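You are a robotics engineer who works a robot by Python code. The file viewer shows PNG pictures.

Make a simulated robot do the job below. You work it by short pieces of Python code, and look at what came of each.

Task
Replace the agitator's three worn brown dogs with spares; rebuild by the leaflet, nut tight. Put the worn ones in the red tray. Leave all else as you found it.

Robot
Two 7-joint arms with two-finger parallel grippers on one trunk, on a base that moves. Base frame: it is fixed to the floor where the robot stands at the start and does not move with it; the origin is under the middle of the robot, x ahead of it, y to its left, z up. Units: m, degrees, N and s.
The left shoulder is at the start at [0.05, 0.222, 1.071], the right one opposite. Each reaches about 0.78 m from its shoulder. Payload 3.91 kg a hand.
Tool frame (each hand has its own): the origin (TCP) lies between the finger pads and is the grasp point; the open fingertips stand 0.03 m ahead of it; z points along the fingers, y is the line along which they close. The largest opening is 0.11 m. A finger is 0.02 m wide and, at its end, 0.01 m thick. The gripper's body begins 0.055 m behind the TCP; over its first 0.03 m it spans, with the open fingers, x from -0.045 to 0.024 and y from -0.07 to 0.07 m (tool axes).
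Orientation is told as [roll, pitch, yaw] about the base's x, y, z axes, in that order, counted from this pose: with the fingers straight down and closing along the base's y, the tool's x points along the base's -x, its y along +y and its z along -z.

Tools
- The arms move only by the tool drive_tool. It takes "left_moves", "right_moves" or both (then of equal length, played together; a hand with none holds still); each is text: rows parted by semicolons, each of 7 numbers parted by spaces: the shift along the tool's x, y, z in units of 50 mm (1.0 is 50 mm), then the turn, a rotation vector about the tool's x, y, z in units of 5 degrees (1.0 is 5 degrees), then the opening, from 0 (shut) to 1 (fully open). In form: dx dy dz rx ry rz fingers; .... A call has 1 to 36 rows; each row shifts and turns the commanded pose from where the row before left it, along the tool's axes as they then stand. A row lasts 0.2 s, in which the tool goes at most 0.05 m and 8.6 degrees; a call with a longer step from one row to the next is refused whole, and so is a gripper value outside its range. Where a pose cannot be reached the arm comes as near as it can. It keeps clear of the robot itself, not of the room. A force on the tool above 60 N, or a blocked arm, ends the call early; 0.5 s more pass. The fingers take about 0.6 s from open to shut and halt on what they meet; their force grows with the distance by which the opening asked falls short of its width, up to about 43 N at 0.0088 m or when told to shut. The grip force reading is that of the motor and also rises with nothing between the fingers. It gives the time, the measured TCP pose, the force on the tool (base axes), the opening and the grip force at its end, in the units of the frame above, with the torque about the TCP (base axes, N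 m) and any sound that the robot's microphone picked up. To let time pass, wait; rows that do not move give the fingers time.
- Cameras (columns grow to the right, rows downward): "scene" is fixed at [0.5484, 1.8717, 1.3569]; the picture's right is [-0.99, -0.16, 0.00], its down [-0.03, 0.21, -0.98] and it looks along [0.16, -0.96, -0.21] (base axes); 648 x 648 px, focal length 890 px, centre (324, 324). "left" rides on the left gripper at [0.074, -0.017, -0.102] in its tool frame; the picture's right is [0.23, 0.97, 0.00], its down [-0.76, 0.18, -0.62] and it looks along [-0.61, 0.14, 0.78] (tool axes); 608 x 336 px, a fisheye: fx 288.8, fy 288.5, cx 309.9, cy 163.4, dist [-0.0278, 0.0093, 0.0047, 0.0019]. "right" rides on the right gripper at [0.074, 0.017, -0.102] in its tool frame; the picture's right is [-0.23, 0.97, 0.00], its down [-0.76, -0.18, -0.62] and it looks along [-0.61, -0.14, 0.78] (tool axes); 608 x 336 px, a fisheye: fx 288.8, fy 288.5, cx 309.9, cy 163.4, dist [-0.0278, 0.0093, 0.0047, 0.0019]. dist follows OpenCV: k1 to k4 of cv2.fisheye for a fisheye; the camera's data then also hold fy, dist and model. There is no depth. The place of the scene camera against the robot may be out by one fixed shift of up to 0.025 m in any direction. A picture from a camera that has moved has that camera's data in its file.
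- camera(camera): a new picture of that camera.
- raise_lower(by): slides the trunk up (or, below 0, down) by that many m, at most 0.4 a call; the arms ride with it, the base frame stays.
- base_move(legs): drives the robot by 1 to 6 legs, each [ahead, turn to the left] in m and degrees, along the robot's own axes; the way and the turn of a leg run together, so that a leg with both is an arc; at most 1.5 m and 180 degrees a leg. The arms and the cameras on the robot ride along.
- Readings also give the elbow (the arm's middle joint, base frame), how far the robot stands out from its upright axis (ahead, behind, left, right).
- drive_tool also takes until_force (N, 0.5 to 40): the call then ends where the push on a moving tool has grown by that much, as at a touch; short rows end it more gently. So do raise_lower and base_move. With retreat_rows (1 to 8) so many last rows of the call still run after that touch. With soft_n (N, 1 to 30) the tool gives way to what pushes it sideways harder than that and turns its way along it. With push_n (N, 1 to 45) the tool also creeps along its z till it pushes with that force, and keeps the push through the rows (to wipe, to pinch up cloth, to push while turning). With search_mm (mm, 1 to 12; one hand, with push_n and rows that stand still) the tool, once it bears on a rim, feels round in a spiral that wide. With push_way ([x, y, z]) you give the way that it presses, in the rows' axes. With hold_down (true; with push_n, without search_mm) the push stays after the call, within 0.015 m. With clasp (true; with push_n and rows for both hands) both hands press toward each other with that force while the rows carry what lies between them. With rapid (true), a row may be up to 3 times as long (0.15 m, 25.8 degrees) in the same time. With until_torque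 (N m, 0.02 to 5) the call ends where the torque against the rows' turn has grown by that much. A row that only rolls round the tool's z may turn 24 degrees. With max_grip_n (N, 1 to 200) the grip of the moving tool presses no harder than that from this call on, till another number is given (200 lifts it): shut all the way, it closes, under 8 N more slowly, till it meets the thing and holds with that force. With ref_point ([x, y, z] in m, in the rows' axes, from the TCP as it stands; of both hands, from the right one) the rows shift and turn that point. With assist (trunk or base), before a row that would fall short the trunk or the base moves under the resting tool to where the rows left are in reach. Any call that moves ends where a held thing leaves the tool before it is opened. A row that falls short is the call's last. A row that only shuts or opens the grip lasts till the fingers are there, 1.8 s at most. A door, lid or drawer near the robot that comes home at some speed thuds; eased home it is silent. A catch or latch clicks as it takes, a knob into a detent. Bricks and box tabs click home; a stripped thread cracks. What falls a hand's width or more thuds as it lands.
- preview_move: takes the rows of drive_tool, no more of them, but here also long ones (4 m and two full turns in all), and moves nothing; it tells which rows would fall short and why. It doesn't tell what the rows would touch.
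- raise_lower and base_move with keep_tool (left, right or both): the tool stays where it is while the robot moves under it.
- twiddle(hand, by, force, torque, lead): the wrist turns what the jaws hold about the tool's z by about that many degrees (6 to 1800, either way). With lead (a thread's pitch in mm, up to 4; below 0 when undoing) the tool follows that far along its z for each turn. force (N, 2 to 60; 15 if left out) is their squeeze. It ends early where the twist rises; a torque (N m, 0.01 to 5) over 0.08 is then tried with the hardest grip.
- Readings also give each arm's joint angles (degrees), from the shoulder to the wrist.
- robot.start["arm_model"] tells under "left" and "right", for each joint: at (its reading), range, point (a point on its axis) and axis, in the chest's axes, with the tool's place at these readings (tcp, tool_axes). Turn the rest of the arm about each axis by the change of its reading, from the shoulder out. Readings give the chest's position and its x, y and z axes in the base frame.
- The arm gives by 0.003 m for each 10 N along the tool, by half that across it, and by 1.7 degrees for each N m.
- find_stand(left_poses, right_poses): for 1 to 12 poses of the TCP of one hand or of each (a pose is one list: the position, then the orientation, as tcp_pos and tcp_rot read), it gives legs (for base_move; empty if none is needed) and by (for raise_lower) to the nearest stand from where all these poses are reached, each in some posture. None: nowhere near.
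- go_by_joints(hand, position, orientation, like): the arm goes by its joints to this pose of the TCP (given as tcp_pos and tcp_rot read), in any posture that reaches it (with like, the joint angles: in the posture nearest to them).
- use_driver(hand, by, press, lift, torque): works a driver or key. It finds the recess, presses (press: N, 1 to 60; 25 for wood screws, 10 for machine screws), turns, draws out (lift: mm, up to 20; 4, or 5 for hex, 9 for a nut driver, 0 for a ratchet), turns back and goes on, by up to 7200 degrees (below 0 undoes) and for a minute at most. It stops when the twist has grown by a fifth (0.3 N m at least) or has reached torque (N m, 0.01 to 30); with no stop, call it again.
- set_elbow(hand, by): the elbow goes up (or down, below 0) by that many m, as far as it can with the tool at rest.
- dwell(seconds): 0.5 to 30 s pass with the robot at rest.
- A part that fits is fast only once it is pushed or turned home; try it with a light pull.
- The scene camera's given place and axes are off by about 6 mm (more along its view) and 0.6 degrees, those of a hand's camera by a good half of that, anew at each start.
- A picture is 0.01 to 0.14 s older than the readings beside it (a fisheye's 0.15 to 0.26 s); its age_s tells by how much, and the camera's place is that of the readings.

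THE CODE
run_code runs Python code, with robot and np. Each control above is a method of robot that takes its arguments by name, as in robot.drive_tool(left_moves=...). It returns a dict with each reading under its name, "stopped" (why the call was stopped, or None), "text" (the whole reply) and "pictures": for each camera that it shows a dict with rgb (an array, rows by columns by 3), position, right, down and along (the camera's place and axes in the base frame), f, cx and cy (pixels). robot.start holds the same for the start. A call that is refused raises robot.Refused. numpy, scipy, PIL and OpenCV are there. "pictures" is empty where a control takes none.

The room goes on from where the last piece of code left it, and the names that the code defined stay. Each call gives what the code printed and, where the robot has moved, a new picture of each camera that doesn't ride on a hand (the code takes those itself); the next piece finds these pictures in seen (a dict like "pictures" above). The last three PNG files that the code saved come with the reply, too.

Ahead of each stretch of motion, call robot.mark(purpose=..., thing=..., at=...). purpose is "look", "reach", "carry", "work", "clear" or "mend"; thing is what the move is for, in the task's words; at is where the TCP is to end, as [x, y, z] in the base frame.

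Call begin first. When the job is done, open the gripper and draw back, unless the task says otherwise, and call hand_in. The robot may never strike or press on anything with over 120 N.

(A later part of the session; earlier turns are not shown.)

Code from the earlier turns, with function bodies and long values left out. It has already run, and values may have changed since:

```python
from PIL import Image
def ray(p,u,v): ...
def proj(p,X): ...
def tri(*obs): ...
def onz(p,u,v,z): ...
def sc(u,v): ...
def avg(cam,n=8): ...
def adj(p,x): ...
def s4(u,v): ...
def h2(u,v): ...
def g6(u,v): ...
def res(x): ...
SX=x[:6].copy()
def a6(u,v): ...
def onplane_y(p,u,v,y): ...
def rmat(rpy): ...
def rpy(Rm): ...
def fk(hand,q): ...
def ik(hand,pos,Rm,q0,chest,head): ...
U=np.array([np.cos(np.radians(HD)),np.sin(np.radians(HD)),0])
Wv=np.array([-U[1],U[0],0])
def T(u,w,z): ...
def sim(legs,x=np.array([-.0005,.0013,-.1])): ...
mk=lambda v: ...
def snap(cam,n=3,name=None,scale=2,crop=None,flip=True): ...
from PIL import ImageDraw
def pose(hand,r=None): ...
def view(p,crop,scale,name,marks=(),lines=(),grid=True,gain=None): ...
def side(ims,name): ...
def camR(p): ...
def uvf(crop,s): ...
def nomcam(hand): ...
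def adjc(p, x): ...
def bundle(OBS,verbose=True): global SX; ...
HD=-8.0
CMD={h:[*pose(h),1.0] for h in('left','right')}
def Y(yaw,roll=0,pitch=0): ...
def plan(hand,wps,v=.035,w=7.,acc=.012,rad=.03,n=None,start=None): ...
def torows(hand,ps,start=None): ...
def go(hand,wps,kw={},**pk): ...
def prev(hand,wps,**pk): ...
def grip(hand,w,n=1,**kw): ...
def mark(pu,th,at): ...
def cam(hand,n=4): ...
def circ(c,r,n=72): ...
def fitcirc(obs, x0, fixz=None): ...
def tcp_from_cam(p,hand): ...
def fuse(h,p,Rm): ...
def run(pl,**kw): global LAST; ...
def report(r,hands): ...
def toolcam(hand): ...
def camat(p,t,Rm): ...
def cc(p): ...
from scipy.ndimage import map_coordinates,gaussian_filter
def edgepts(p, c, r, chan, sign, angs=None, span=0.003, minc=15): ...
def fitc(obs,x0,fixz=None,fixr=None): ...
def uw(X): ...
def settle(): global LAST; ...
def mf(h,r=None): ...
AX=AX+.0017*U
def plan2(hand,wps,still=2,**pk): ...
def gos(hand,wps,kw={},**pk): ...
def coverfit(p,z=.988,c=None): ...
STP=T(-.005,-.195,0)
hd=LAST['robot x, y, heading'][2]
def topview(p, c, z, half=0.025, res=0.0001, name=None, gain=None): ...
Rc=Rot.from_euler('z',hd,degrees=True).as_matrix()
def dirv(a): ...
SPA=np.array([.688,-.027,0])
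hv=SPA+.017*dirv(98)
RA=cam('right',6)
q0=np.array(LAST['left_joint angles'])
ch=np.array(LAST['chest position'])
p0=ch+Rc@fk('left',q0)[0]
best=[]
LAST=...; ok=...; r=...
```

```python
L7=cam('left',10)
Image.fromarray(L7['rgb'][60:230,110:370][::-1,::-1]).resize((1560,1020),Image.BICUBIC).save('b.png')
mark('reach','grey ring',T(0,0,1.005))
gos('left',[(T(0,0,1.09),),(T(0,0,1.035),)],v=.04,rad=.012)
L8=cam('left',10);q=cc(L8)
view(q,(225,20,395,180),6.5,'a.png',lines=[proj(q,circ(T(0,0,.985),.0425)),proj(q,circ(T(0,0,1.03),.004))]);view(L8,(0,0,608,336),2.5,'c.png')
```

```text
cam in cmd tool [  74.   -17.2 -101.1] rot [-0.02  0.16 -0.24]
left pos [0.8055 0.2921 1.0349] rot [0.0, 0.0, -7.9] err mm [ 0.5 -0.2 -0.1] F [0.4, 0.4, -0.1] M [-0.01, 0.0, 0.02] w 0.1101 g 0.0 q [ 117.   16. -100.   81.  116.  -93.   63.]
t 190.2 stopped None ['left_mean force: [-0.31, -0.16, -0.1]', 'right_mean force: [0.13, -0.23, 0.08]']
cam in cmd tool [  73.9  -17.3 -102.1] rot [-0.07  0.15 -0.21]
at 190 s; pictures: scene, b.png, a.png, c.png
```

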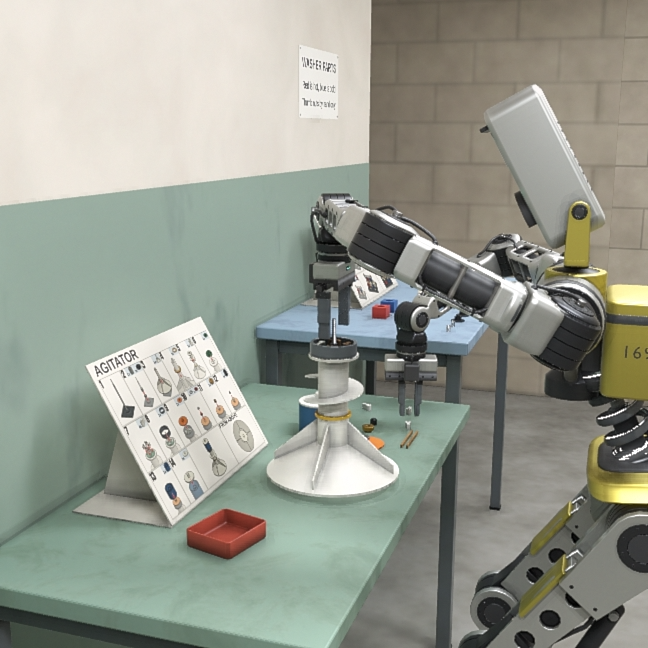

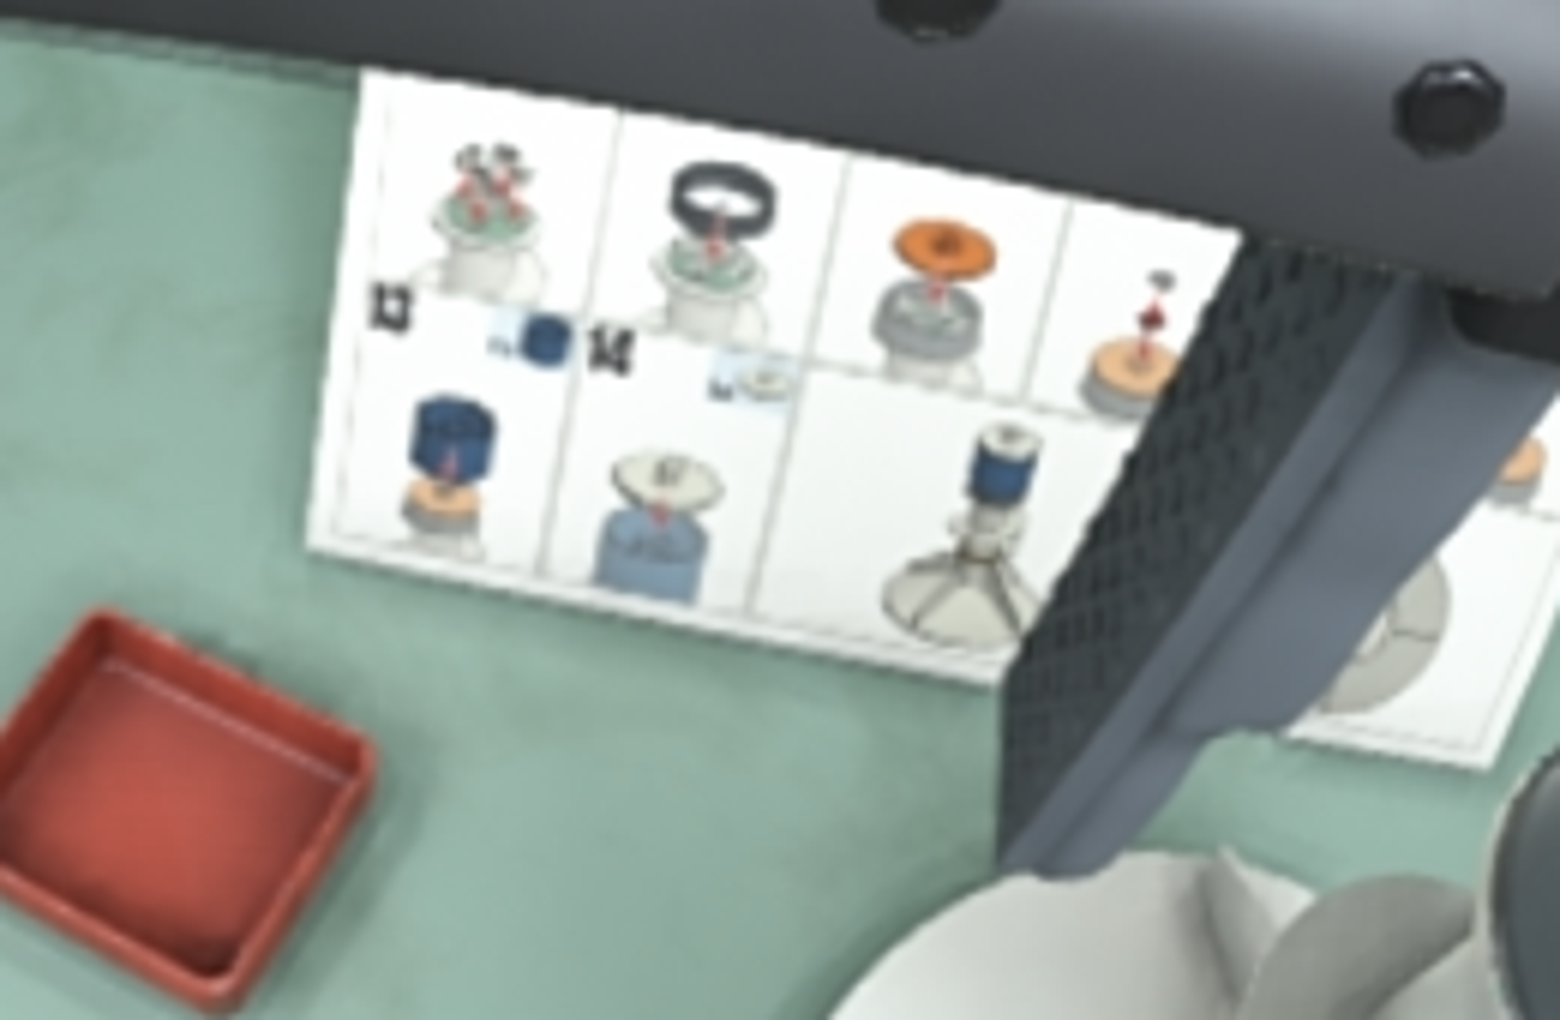

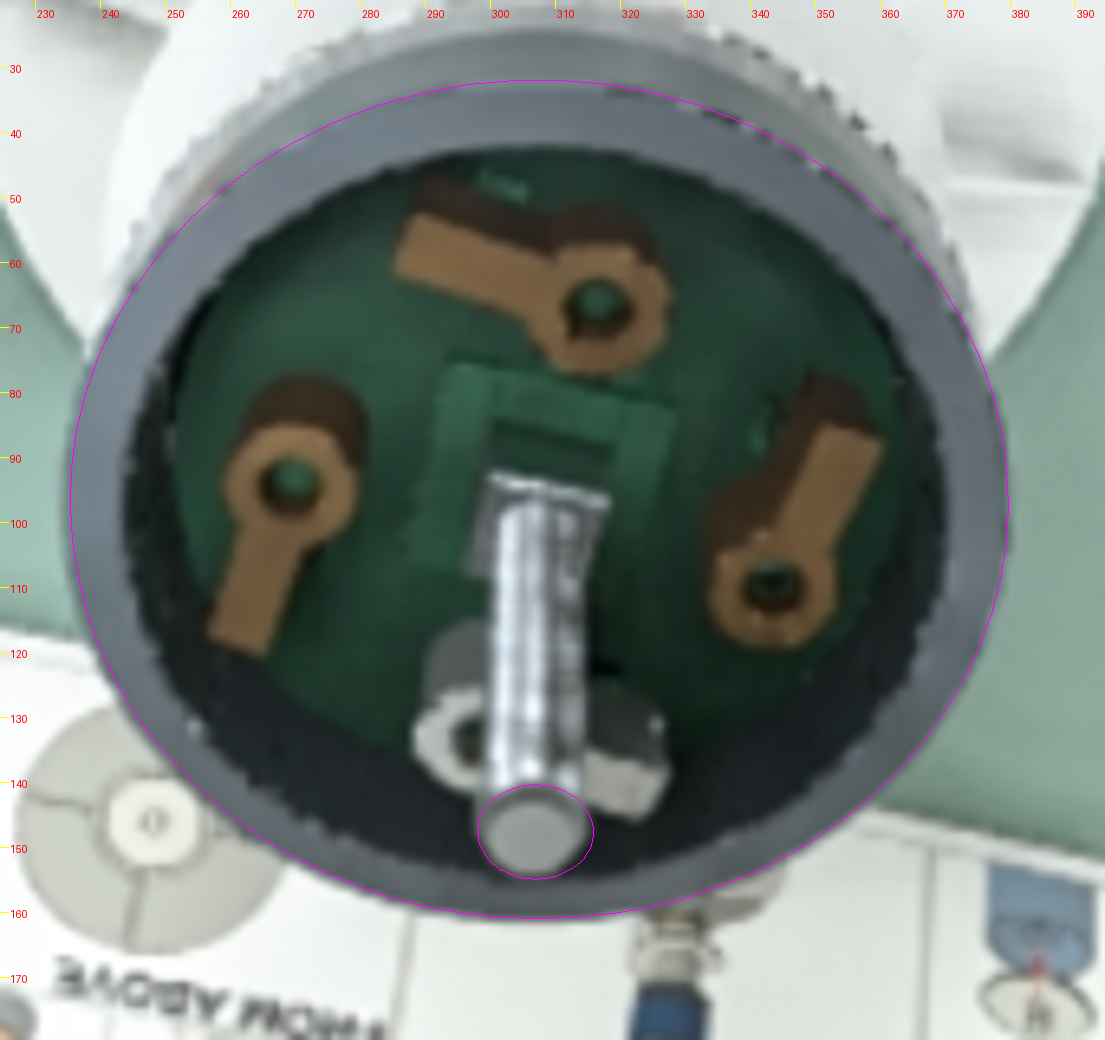

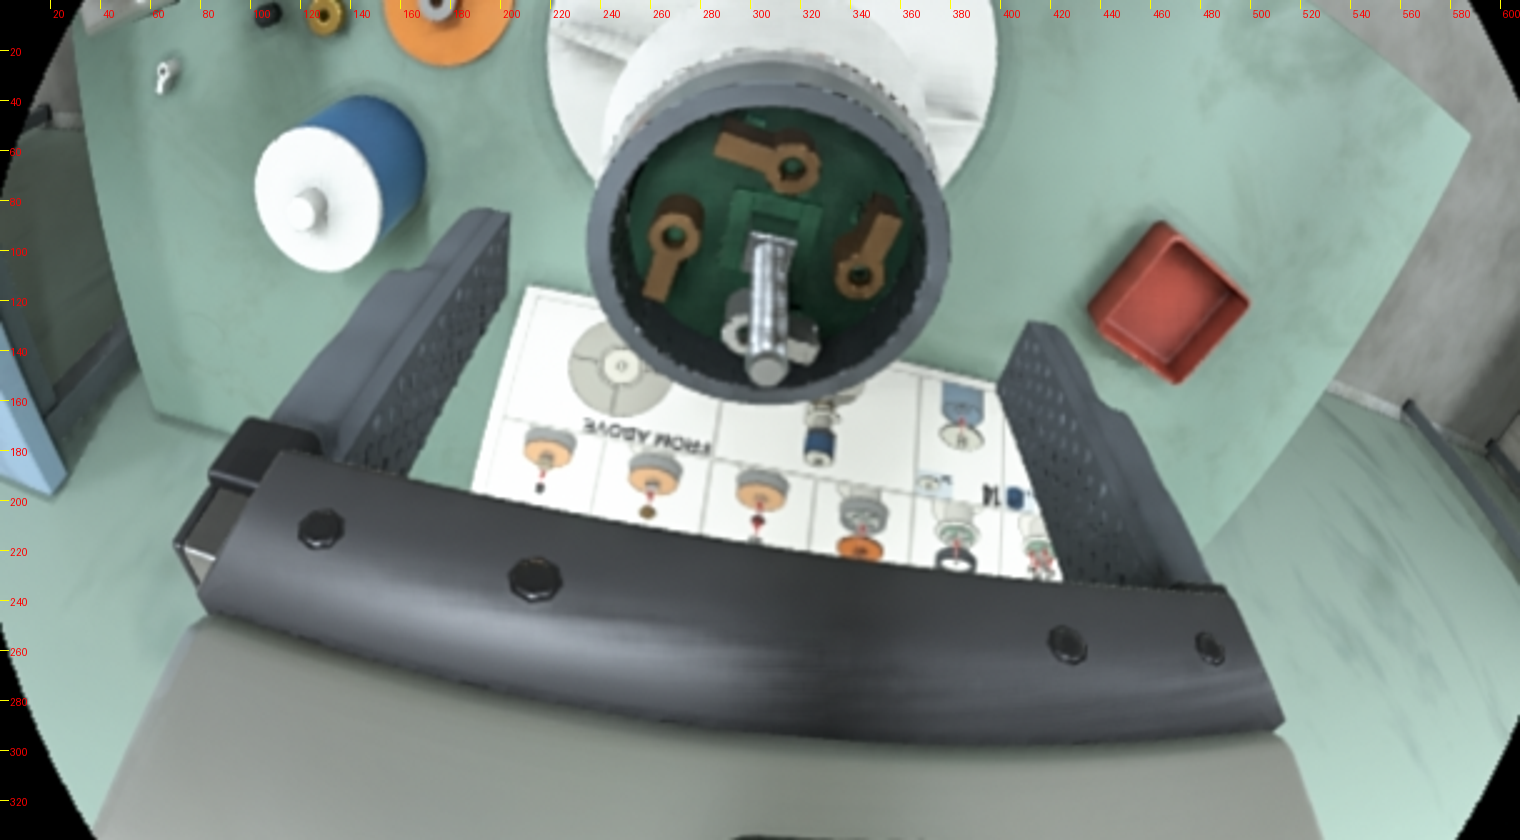

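```python
def ringfit(p,z=.985,c=None,r=.037,fr=None):
    q=cc(p);c=T(0,0,z) if c is None else c;e_=edgepts(q,c,r,[.4,0,.6],-1,minc=20,span=.004);x,m,k=fitc([(q,e_)],[*c[:2],z,r],fixz=z);print('ring fixz',uw(x),x[3],m,k);return x
xr=ringfit(L8)
q=cc(L8)
im=topview(q,T(0,0,0),.981,half=.045,res=.00008,gain=(0,170));dr=ImageDraw.Draw(im);n=im.width
for k in range(-40,41,10):
    dr.line([n/2+k/.08,0,n/2+k/.08,10],fill='yellow');dr.text((n/2+k/.08+2,10),str(-k),fill='red');dr.line([0,n/2+k/.08,10,n/2+k/.08],fill='yellow');dr.text((12,n/2+k/.08-5),str(-k),fill='red')
im.save('a.png')
mark('reach','grey ring',T(0,0,1.0))
c=np.array([xr[0],xr[1],0]);RINGC=c.copy()
go('left',[(c+[0,0,1.0],None,.102)],v=.015)
grip('left',0,max_grip_n=25)
L9=cam('left',6);ringfit(L9)
mark('carry','grey ring',c+[0,0,1.09])
gos('left',[(c+[0,0,1.012],)],v=.004,kw=dict(until_force=10))
L10=cam('left',6);ringfit(L10,z=.997);S13=adj(avg('scene',8),SX)
side([view(L10,(215,30,400,200),5.5,None),view(S13,(300,300,370,370),10,None)],'b.png')
```

```text
ring fixz [  0.37  -0.36 985.  ] 0.0372541151805726 0.13 72
left pos [0.8045 0.2915 1.0003] rot [0.1, 0.1, -7.9] err mm [-0.8 -0.3  0.3] F [0.5, -0.5, -0.4] M [0.02, 0.0, -0.01] w 0.1018 g 0.1 q [ 115.   17. -102.   84.  114.  -89.   64.]
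t 191.5 stopped None []
left pos [0.8046 0.2916 1.0007] rot [0.1, 0.1, -7.9] err mm [-0.7 -0.2  0.7] F [-0.7, -0.7, 0.4] M [-0.02, 0.0, 0.01] w 0.0852 g 24.2 q [ 115.   17. -102.   84.  114.  -89.   64.]
t 192.4 stopped None ['left_mean force: [0.05, -0.17, -0.24]', 'right_mean force: [-0.04, -0.13, -0.11]']
cam in cmd tool [  74.5  -17.8 -101.3] rot [-0.1   0.19 -0.29]
ring fixz [  1.69  -0.3  985.  ] 0.03739061300910392 0.14 73
left pos [0.8054 0.2921 1.0108] rot [0.1, 0.0, -7.9] err mm [ 0.1  0.3 -1.2] F [0.3, 0.4, 0.1] M [0.01, 0.01, 0.0] w 0.0852 g 24.6 q [ 115.   17. -101.   83.  114.  -90.   64.]
t 193.6 stopped None ['left_mean force: [0.23, -0.21, -0.48]', 'right_mean force: [0.26, 0.23, 0.0]']
cam in cmd tool [  74.2  -17.  -100.6] rot [ 0.1   0.22 -0.14]
ring fixz [  1.69  -0.2  997.  ] 0.03733275594921203 0.16 72
at 194 s; pictures: scene, a.png, b.png
```

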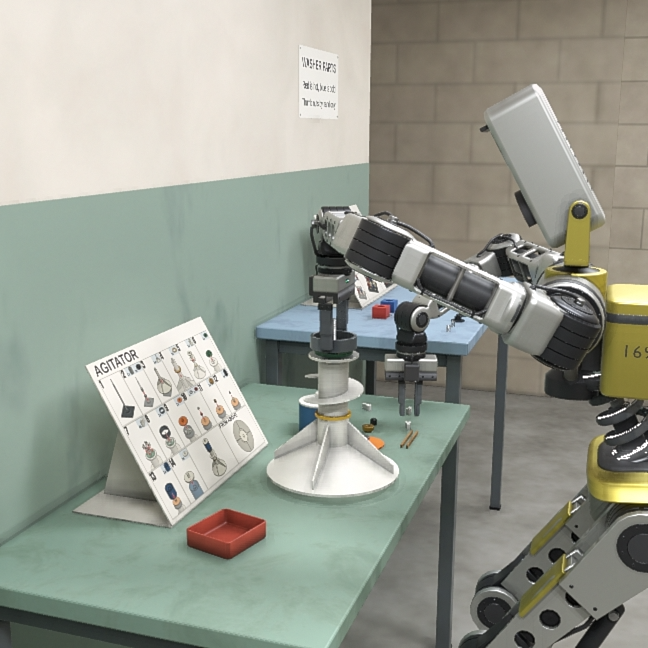

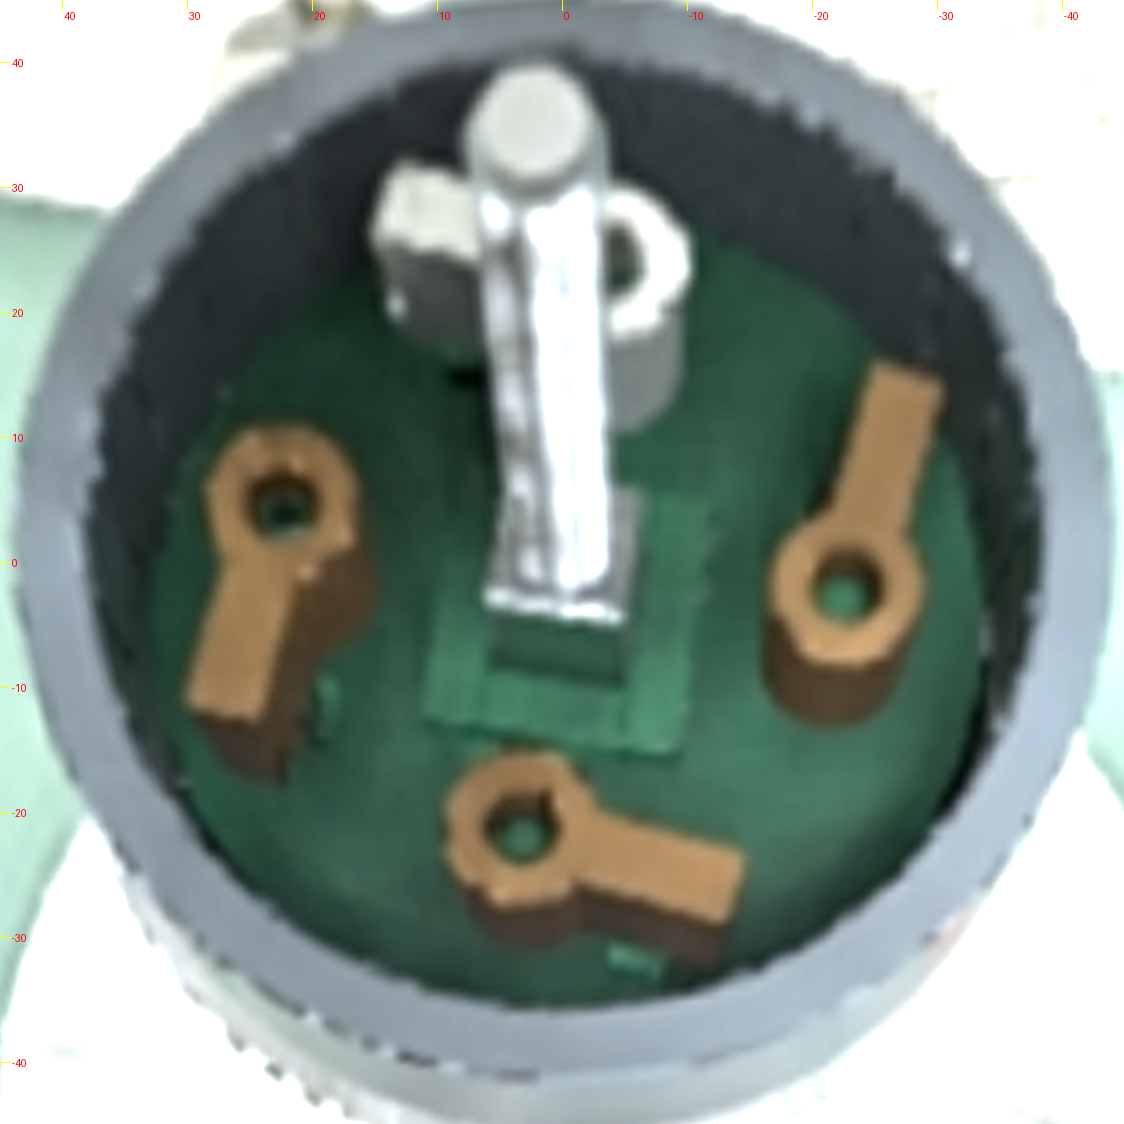

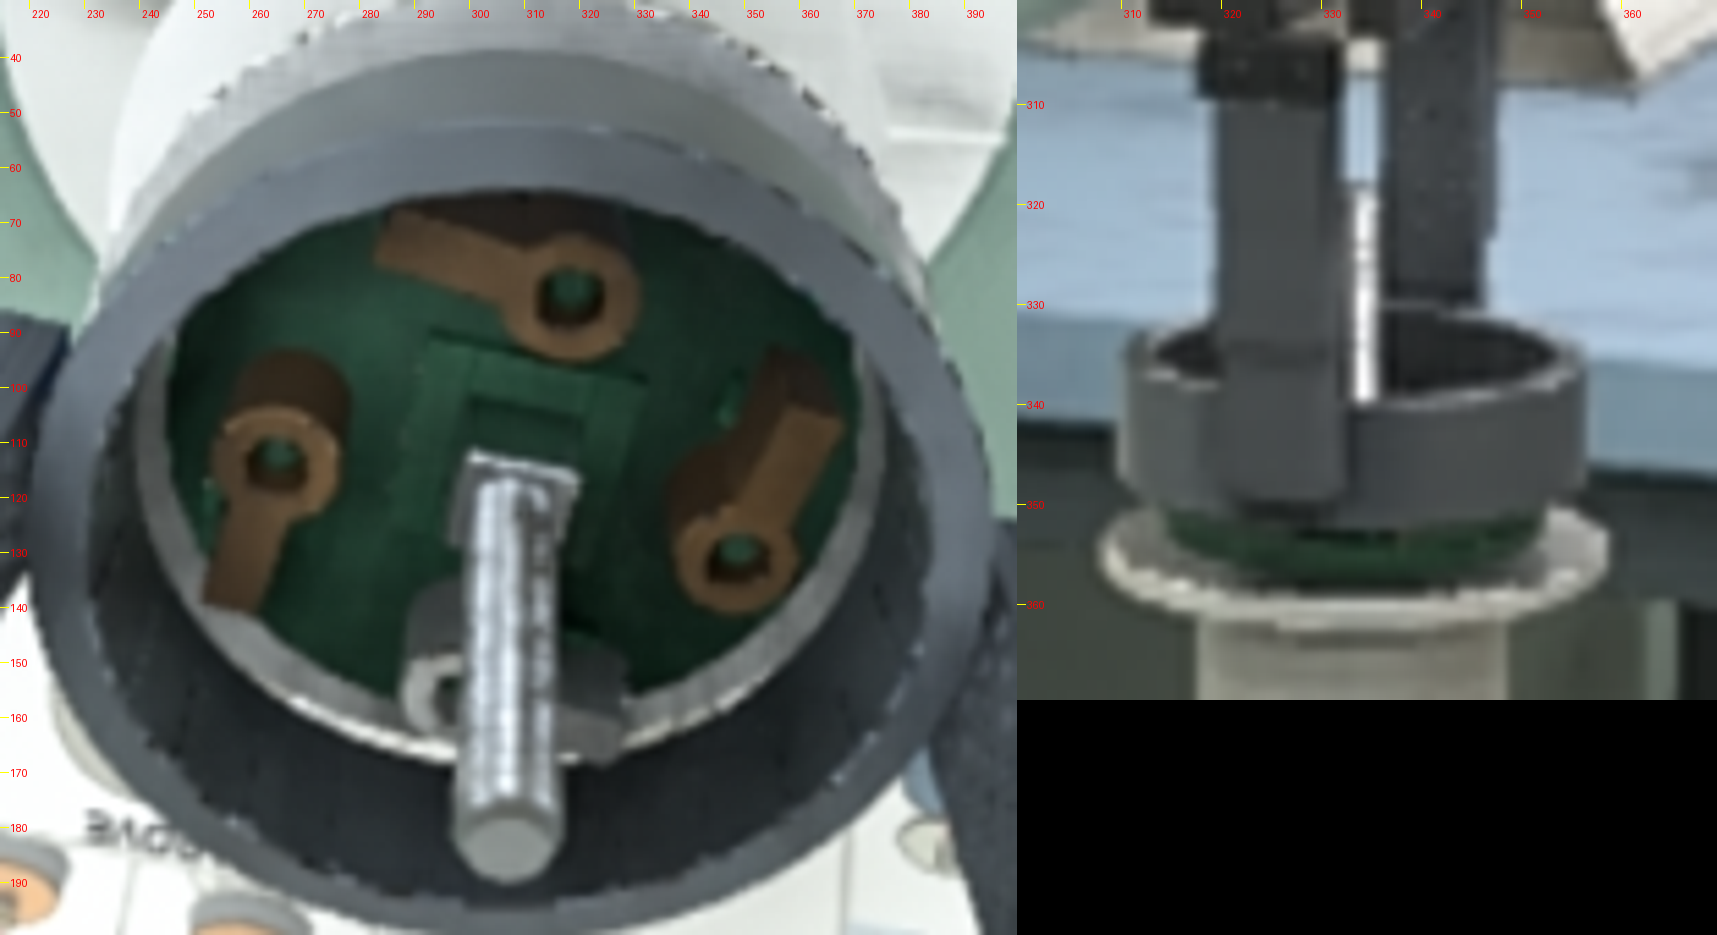

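```python
RNGP=T(-.06,.225,0)
mark('carry','grey ring',RNGP+[0,0,.756])
go('left',[(RINGC+[0,0,1.10],),(T(-.05,.225,1.09),),(RNGP+[0,0,.77],)],v=.04,rad=.015)
go('left',[(RNGP+[0,0,.745],)],v=.003,kw=dict(until_force=2.5))
ZRT=CMD['left'][0][2]
L11=cam('left',8);ringfit(L11,z=ZRT-.015,c=RNGP+[0,0,ZRT-.015]);S14=adj(avg('scene',10),SX)
view(L11,(0,0,608,336),2.5,'c.png');view(S14,(300,305,370,370),14,'a.png')
```

```text
left pos [0.7795 0.5224 0.769 ] rot [0.1, 0.0, -7.9] err mm [ 0.2 -1.3 -1. ] F [-0.9, 0.6, -1.4] M [0.0, 0.01, 0.03] w 0.0852 g 24.3 q [  94.   57. -117.  109.   84.  -67.   53.]
t 197.8 stopped None []
left pos [0.7794 0.5233 0.7566] rot [0.1, 0.1, -7.9] err mm [ 0.1 -0.4  0. ] F [0.2, -0.6, 1.3] M [0.01, 0.0, -0.04] w 0.0852 g 24.9 q [  92.   57. -117.  108.   82.  -66.   53.]
t 199.7 stopped stopped in row 7 (left hand): the force on the tool changed by as much as was asked; the commanded pose now lies on the row's line, as far along as the tool got []
cam in cmd tool [  72.8  -17.4 -101.4] rot [ 0.07  0.21 -0.1 ]
ring fixz [-58.71 224.99 741.6 ] 0.037497726368978995 0.23 63
at 200 s; pictures: scene, c.png, a.png
```

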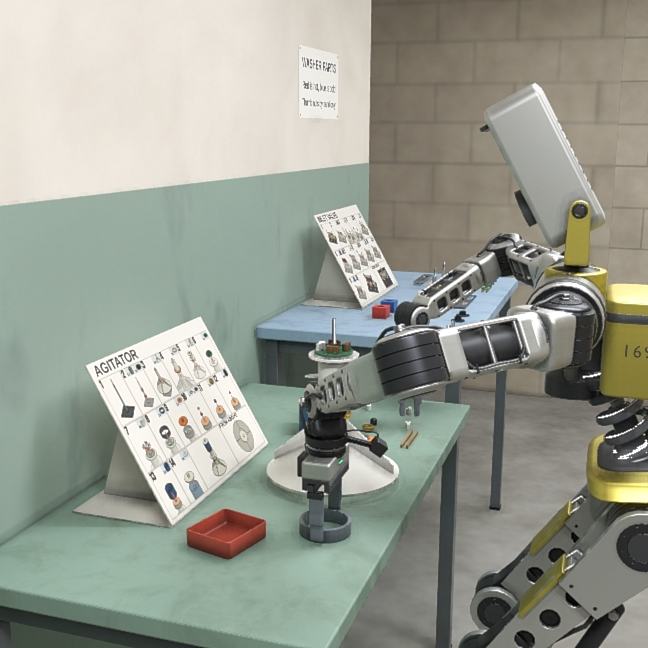

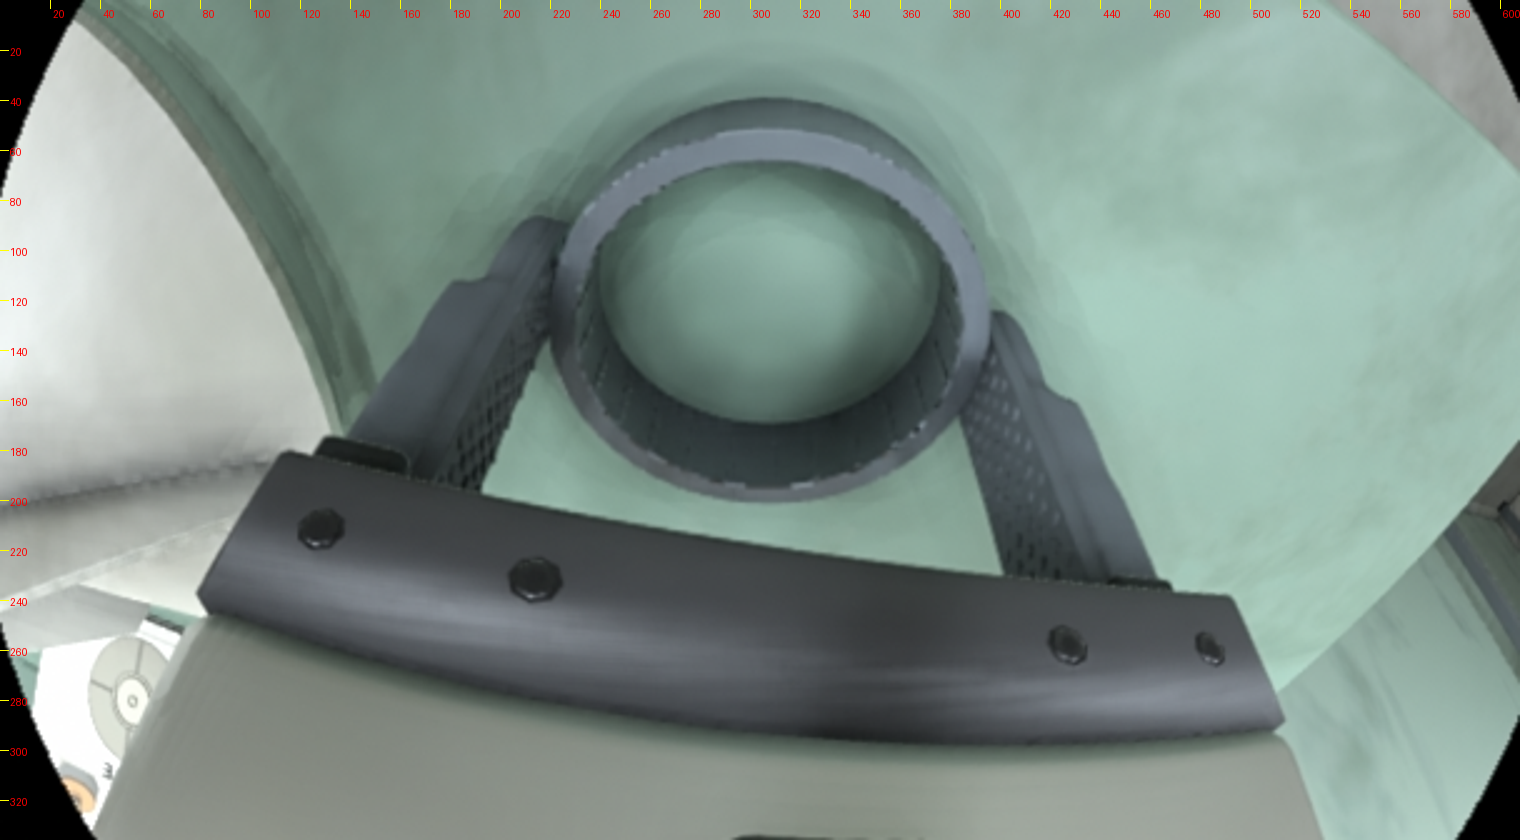

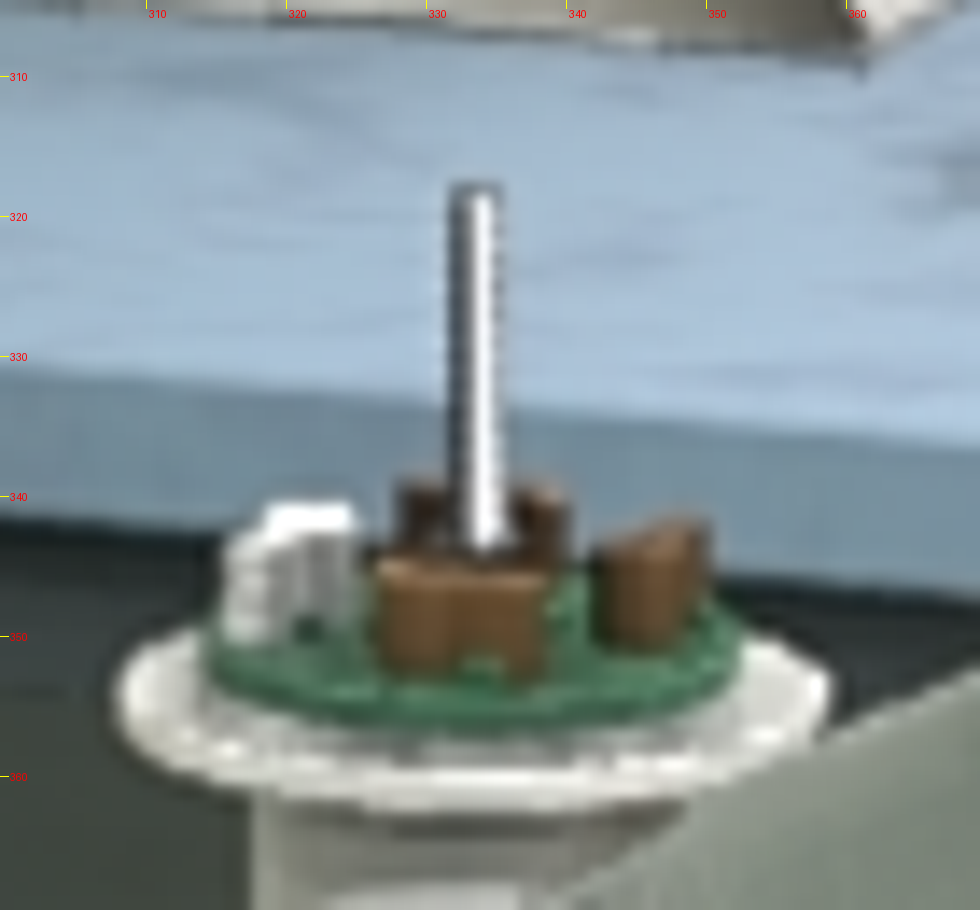

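```python
def dogmodel(L=.018,rh=.0062,ri=.003,hw=.003):
    P_=[];N_=[];G_=[]
    for a in np.radians(np.arange(50,311,12)): P_.append([rh*np.cos(a),rh*np.sin(a)]);N_.append([np.cos(a),np.sin(a)]);G_.append(0)
    for a in np.radians(np.arange(0,360,24)): P_.append([ri*np.cos(a),ri*np.sin(a)]);N_.append([-np.cos(a),-np.sin(a)]);G_.append(1)
    for x in np.arange(.0075,L-.001,.001):
        for s in(-1,1):P_.append([x,s*hw]);N_.append([0,s]);G_.append(2)
    for y in(-.0015,0,.0015):P_.append([L,y]);N_.append([1,0]);G_.append(3)
    return np.array(P_),np.array(N_),np.array(G_)
def dogfit(q,c,ang,z,L=.018,chan=(1,0,0),use=(0,1,2,3),fixang=False,spans=(.002,.0012,.0008),pr=None):
    im=gaussian_filter(q['rgb'].astype(float)@np.array(chan,float),.4);Pm,Nm,G=dogmodel(L);k=np.isin(G,use);Pm,Nm,G=Pm[k],Nm[k],G[k]
    x=np.array([c[0],c[1],np.radians(ang),0,0,0,0.])
    for span in spans:
        R2_=np.array([[np.cos(x[2]),-np.sin(x[2])],[np.sin(x[2]),np.cos(x[2])]]);Pw=x[:2]+(Pm+Nm*x[3+G][:,None])@R2_.T;Nw=Nm@R2_.T
        ts=np.linspace(-span,span,41);A=[];b=[];E=[];Wt=[]
        for i in range(len(Pm)):
            X=np.c_[Pw[i]+np.outer(ts,Nw[i]),np.full(41,z)];uv=proj(q,X);v=map_coordinates(im,[uv[:,1],uv[:,0]],order=3,mode='nearest');g=-np.gradient(v);j=np.argmax(g)
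            if j in(0,40) or g[j]/(ts[1]-ts[0])*.001<10:continue
            rr=Pw[i]-x[:2];row=np.zeros(7);row[:2]=Nw[i];row[2]=rr[0]*Nw[i][1]-rr[1]*Nw[i][0];row[3+G[i]]=1;A.append(row);b.append(ts[j]);E.append(uv[j])
        A=np.array(A);b=np.array(b);w=np.ones(len(b));Pri=np.diag([0,0,1e3 if fixang else 1e-4,.3,.3,.3,.1])
        for _ in range(6):
            dx=np.linalg.lstsq(np.r_[A*w[:,None],Pri],np.r_[b*w,-Pri@(x*[0,0,0,1,1,1,1])],rcond=None)[0];rs=b-A@dx;w=1/np.sqrt(1+(rs/.00015)**2)
        x=x+dx
    out=np.array([x[0],x[1],z]);print(pr or 'dog',out,uw(out),'ang %.1f'%np.degrees(x[2]),'size',(x[3:]*1000).round(2),'res %.2f'%(np.median(abs(rs))*1000),len(b))
    return out,np.degrees(x[2]),E
G0={'d1':(AX+[-.0212,.003,0],-105),'d2':(AX+[-.002,-.023,0],-15),'d3':(AX+[.0048,.0222,0],165)}
FIT={}
for nm,p in(('L8',L8),('L9',L9),('L10',L10)):
    for n,(c,a_) in G0.items(): FIT[nm,n]=dogfit(cc(p),c-.001*U,a_,.983,L=.017,pr=nm+n)
side([view(L8,(245,40,370,150),6,None,marks=sum([FIT['L8',n][2] for n in G0],[])),view(L9,(235,65,380,185),6,None,marks=sum([FIT['L9',n][2] for n in G0],[]))],'a.png')
```

```text
L8d1 [0.783  0.2953 0.983 ] [-22.24  -0.24 983.  ] ang -105.8 size [-0.16  0.08 -0.13  0.61] res 0.05 58
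L8d2 [0.8021 0.2697 0.983 ] [  0.45 -22.78 983.  ] ang -16.1 size [-0.27  0.05 -0.03  0.67] res 0.08 58
L8d3 [0.8086 0.3143 0.983 ] [  0.3   22.31 983.  ] ang 163.1 size [-0.16  0.11 -0.    0.39] res 0.11 57
L9d1 [0.7843 0.2955 0.983 ] [-20.93   0.12 983.  ] ang -105.8 size [-0.15 -0.06 -0.11  0.53] res 0.08 58
L9d2 [0.8035 0.2697 0.983 ] [  1.87 -22.53 983.  ] ang -16.2 size [-0.2  -0.2  -0.02  0.75] res 0.07 58
L9d3 [0.8101 0.3147 0.983 ] [  1.65  22.98 983.  ] ang 163.7 size [-0.03 -0.02 -0.04  0.43] res 0.08 58
L10d1 [0.7839 0.2953 0.983 ] [-21.37  -0.16 983.  ] ang -105.9 size [-0.07 -0.04 -0.17  0.42] res 0.07 58
L10d2 [0.8029 0.2697 0.983 ] [  1.33 -22.64 983.  ] ang -15.4 size [-0.02 -0.07 -0.14  0.  ] res 0.08 51
L10d3 [0.8094 0.3143 0.983 ] [  1.06  22.51 983.  ] ang 163.2 size [-0.12 -0.04 -0.05  0.22] res 0.10 58
at 200 s; pictures: a.png
```

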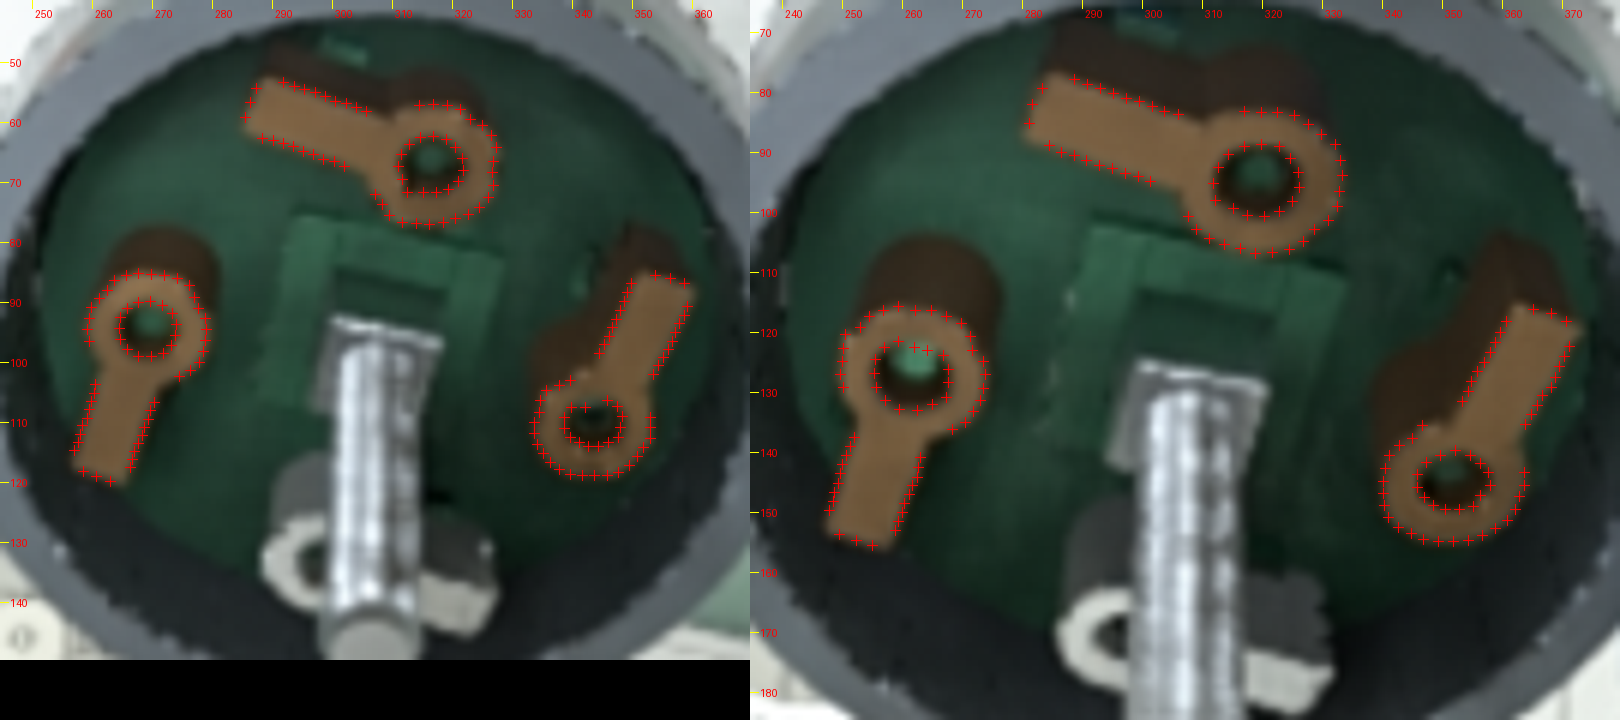

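```python
ZD=.983;SG=.0175
DOG={'d1':(AX+.0225*dirv(172.6),-105.9),'d2':(AX+.0225*dirv(-97.4),-16.),'d3':(AX+.0225*dirv(82.6),163.8)}
def gp(c,a,z): return np.array([c[0],c[1],z])+SG*dirv(a)
mark('clear','grey ring',RNGP+[0,0,.81])
grip('left',.104)
c,a_=DOG['d2'];c=c+.0008*U
mark('reach','worn dog',gp(c,a_,1.0055))
gos('left',[(RNGP+[0,0,.83],),(T(-.03,.2,1.05),Y(-12),.05),(gp(c,a_,1.10)+.05*Wv,Y(a_),.014),(gp(c,a_,1.095),),(gp(c,a_,1.022),)],v=.045,rad=.025)
L12=cam('left',8)
c2,a2,E=dogfit(cc(L12),c,a_,ZD,L=.0176)
def intool(hand,X): t,Rm=CMD[hand][:2];return (Rm.T@(np.array(X)-t)*1000).round(2)
print(intool('left',c2))
view(L12,(240,20,380,160),7,'a.png',marks=E)
```

```text
left pos [0.7794 0.5233 0.7565] rot [0.1, 0.1, -7.9] err mm [ 0.1 -0.4 -0.1] F [0.1, 0.1, -0.1] M [0.01, -0.01, -0.02] w 0.1041 g 0.0 q [  92.   57. -117.  108.   82.  -66.   53.]
t 200.3 stopped None ['left_mean force: [-0.49, -0.45, -0.07]', 'right_mean force: [-0.03, -0.13, 0.02]']
left pos [0.8198 0.2647 1.0212] rot [0.1, 0.0, -16.1] err mm [ 0.1 -0.3 -0.8] F [-1.6, -0.3, -0.5] M [-0.02, -0.01, -0.02] w 0.014 g 0.0 q [113.  11. -98.  74. 113. -93.  53.]
t 204.3 stopped None ['left_mean force: [-0.39, 0.03, -0.1]', 'right_mean force: [-0.04, -0.32, -0.37]']
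cam in cmd tool [  74.2  -17.1 -100.1] rot [-0.06  0.16 -0.09]
dog [0.8031 0.27   0.983 ] [  1.4  -22.33 983.  ] ang -17.4 size [-0.02 -0.02  0.21 -0.35] res 0.09 57
[17.4   0.18 39.  ]
at 204 s; pictures: scene, a.png
```

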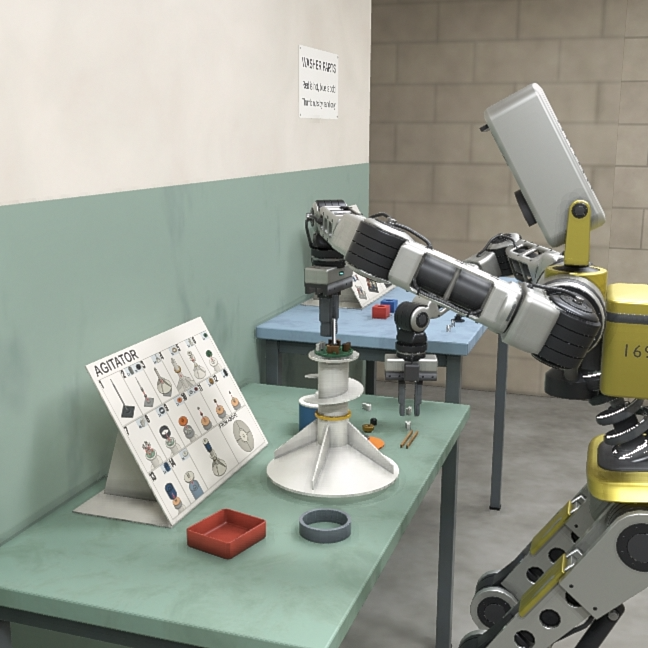

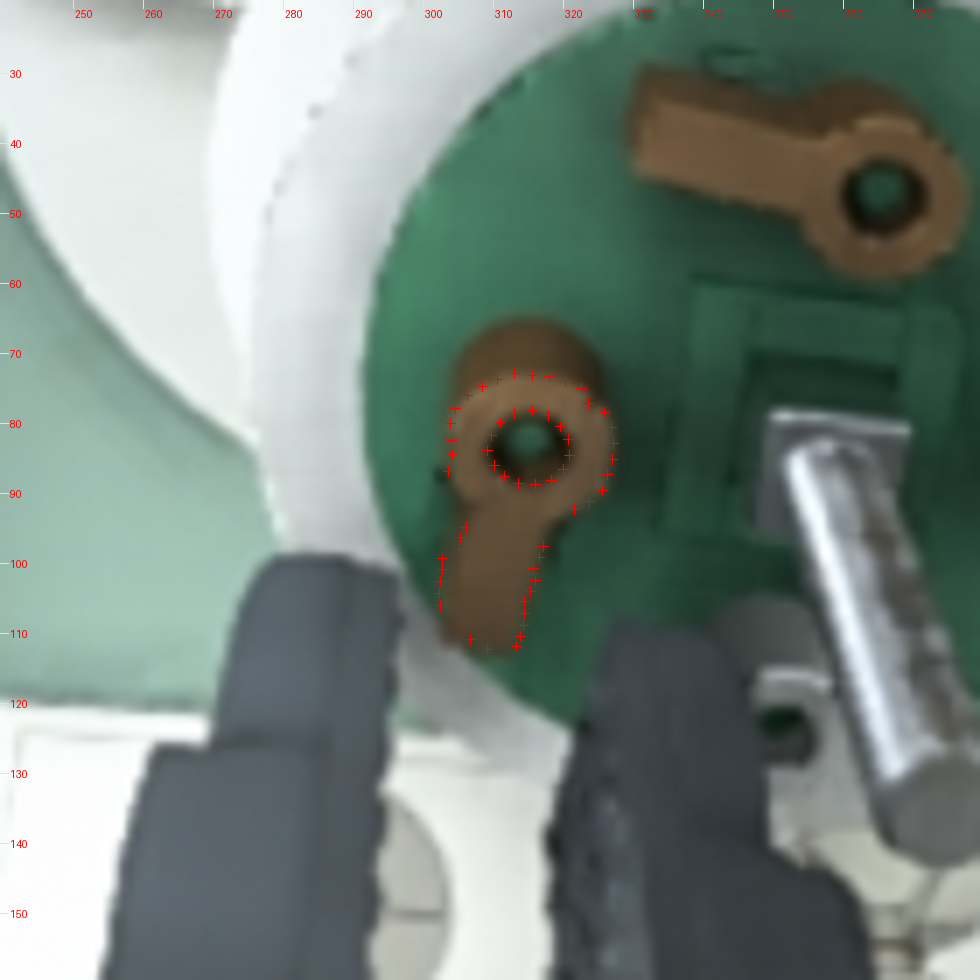

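```python
r=go('left',[(gp(c2,a_,1.0055),)],v=.005,kw=dict(until_force=5))
assert not r['stopped']
grip('left',0,max_grip_n=20)
L13=cam('left',6)
mark('carry','worn dog',gp(c2,a_,1.04))
r=gos('left',[(gp(c2,a_,1.036),)],v=.005,kw=dict(until_force=8))
L14=cam('left',10);S15=adj(avg('scene',10),SX)
side([view(L13,(265,40,375,160),7,None),view(L14,(265,10,375,130),7,None)],'a.png');view(S15,(300,305,370,370),14,'b.png')
```

```text
left pos [0.8193 0.2644 1.0057] rot [0.1, 0.0, -16.1] err mm [-0.6 -0.7  0.2] F [-0.1, -0.7, -0.2] M [0.01, -0.01, -0.02] w 0.014 g 0.1 q [ 113.   11. -100.   75.  113.  -91.   54.]
t 205.5 stopped None []
left pos [0.8193 0.2644 1.0057] rot [0.1, 0.0, -16.1] err mm [-0.6 -0.7  0.2] F [-0.5, -0.2, 0.5] M [-0.01, 0.01, -0.02] w 0.005 g 22.7 q [ 113.   11. -100.   75.  113.  -91.   54.]
t 206.7 stopped None ['left_mean force: [-0.14, 0.11, 0.11]', 'right_mean force: [0.03, 0.07, -0.01]']
cam in cmd tool [  72.7  -17.2 -101. ] rot [-0.06  0.02 -0.07]
left pos [0.8198 0.2645 1.0365] rot [0.0, 0.0, -16.1] err mm [-0.1 -0.6  0.5] F [-0.5, 0.1, -0.2] M [-0.01, 0.01, 0.01] w 0.005 g 22.4 q [115.  10. -98.  72. 114. -95.  52.]
t 208.7 stopped None ['left_mean force: [-0.38, 0.04, -0.17]', 'right_mean force: [0.16, -0.46, -0.46]']
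cam in cmd tool [  74.7  -17.4 -101.7] rot [ 0.01 -0.01  0.05]
at 209 s; pictures: scene, a.png, b.png
```

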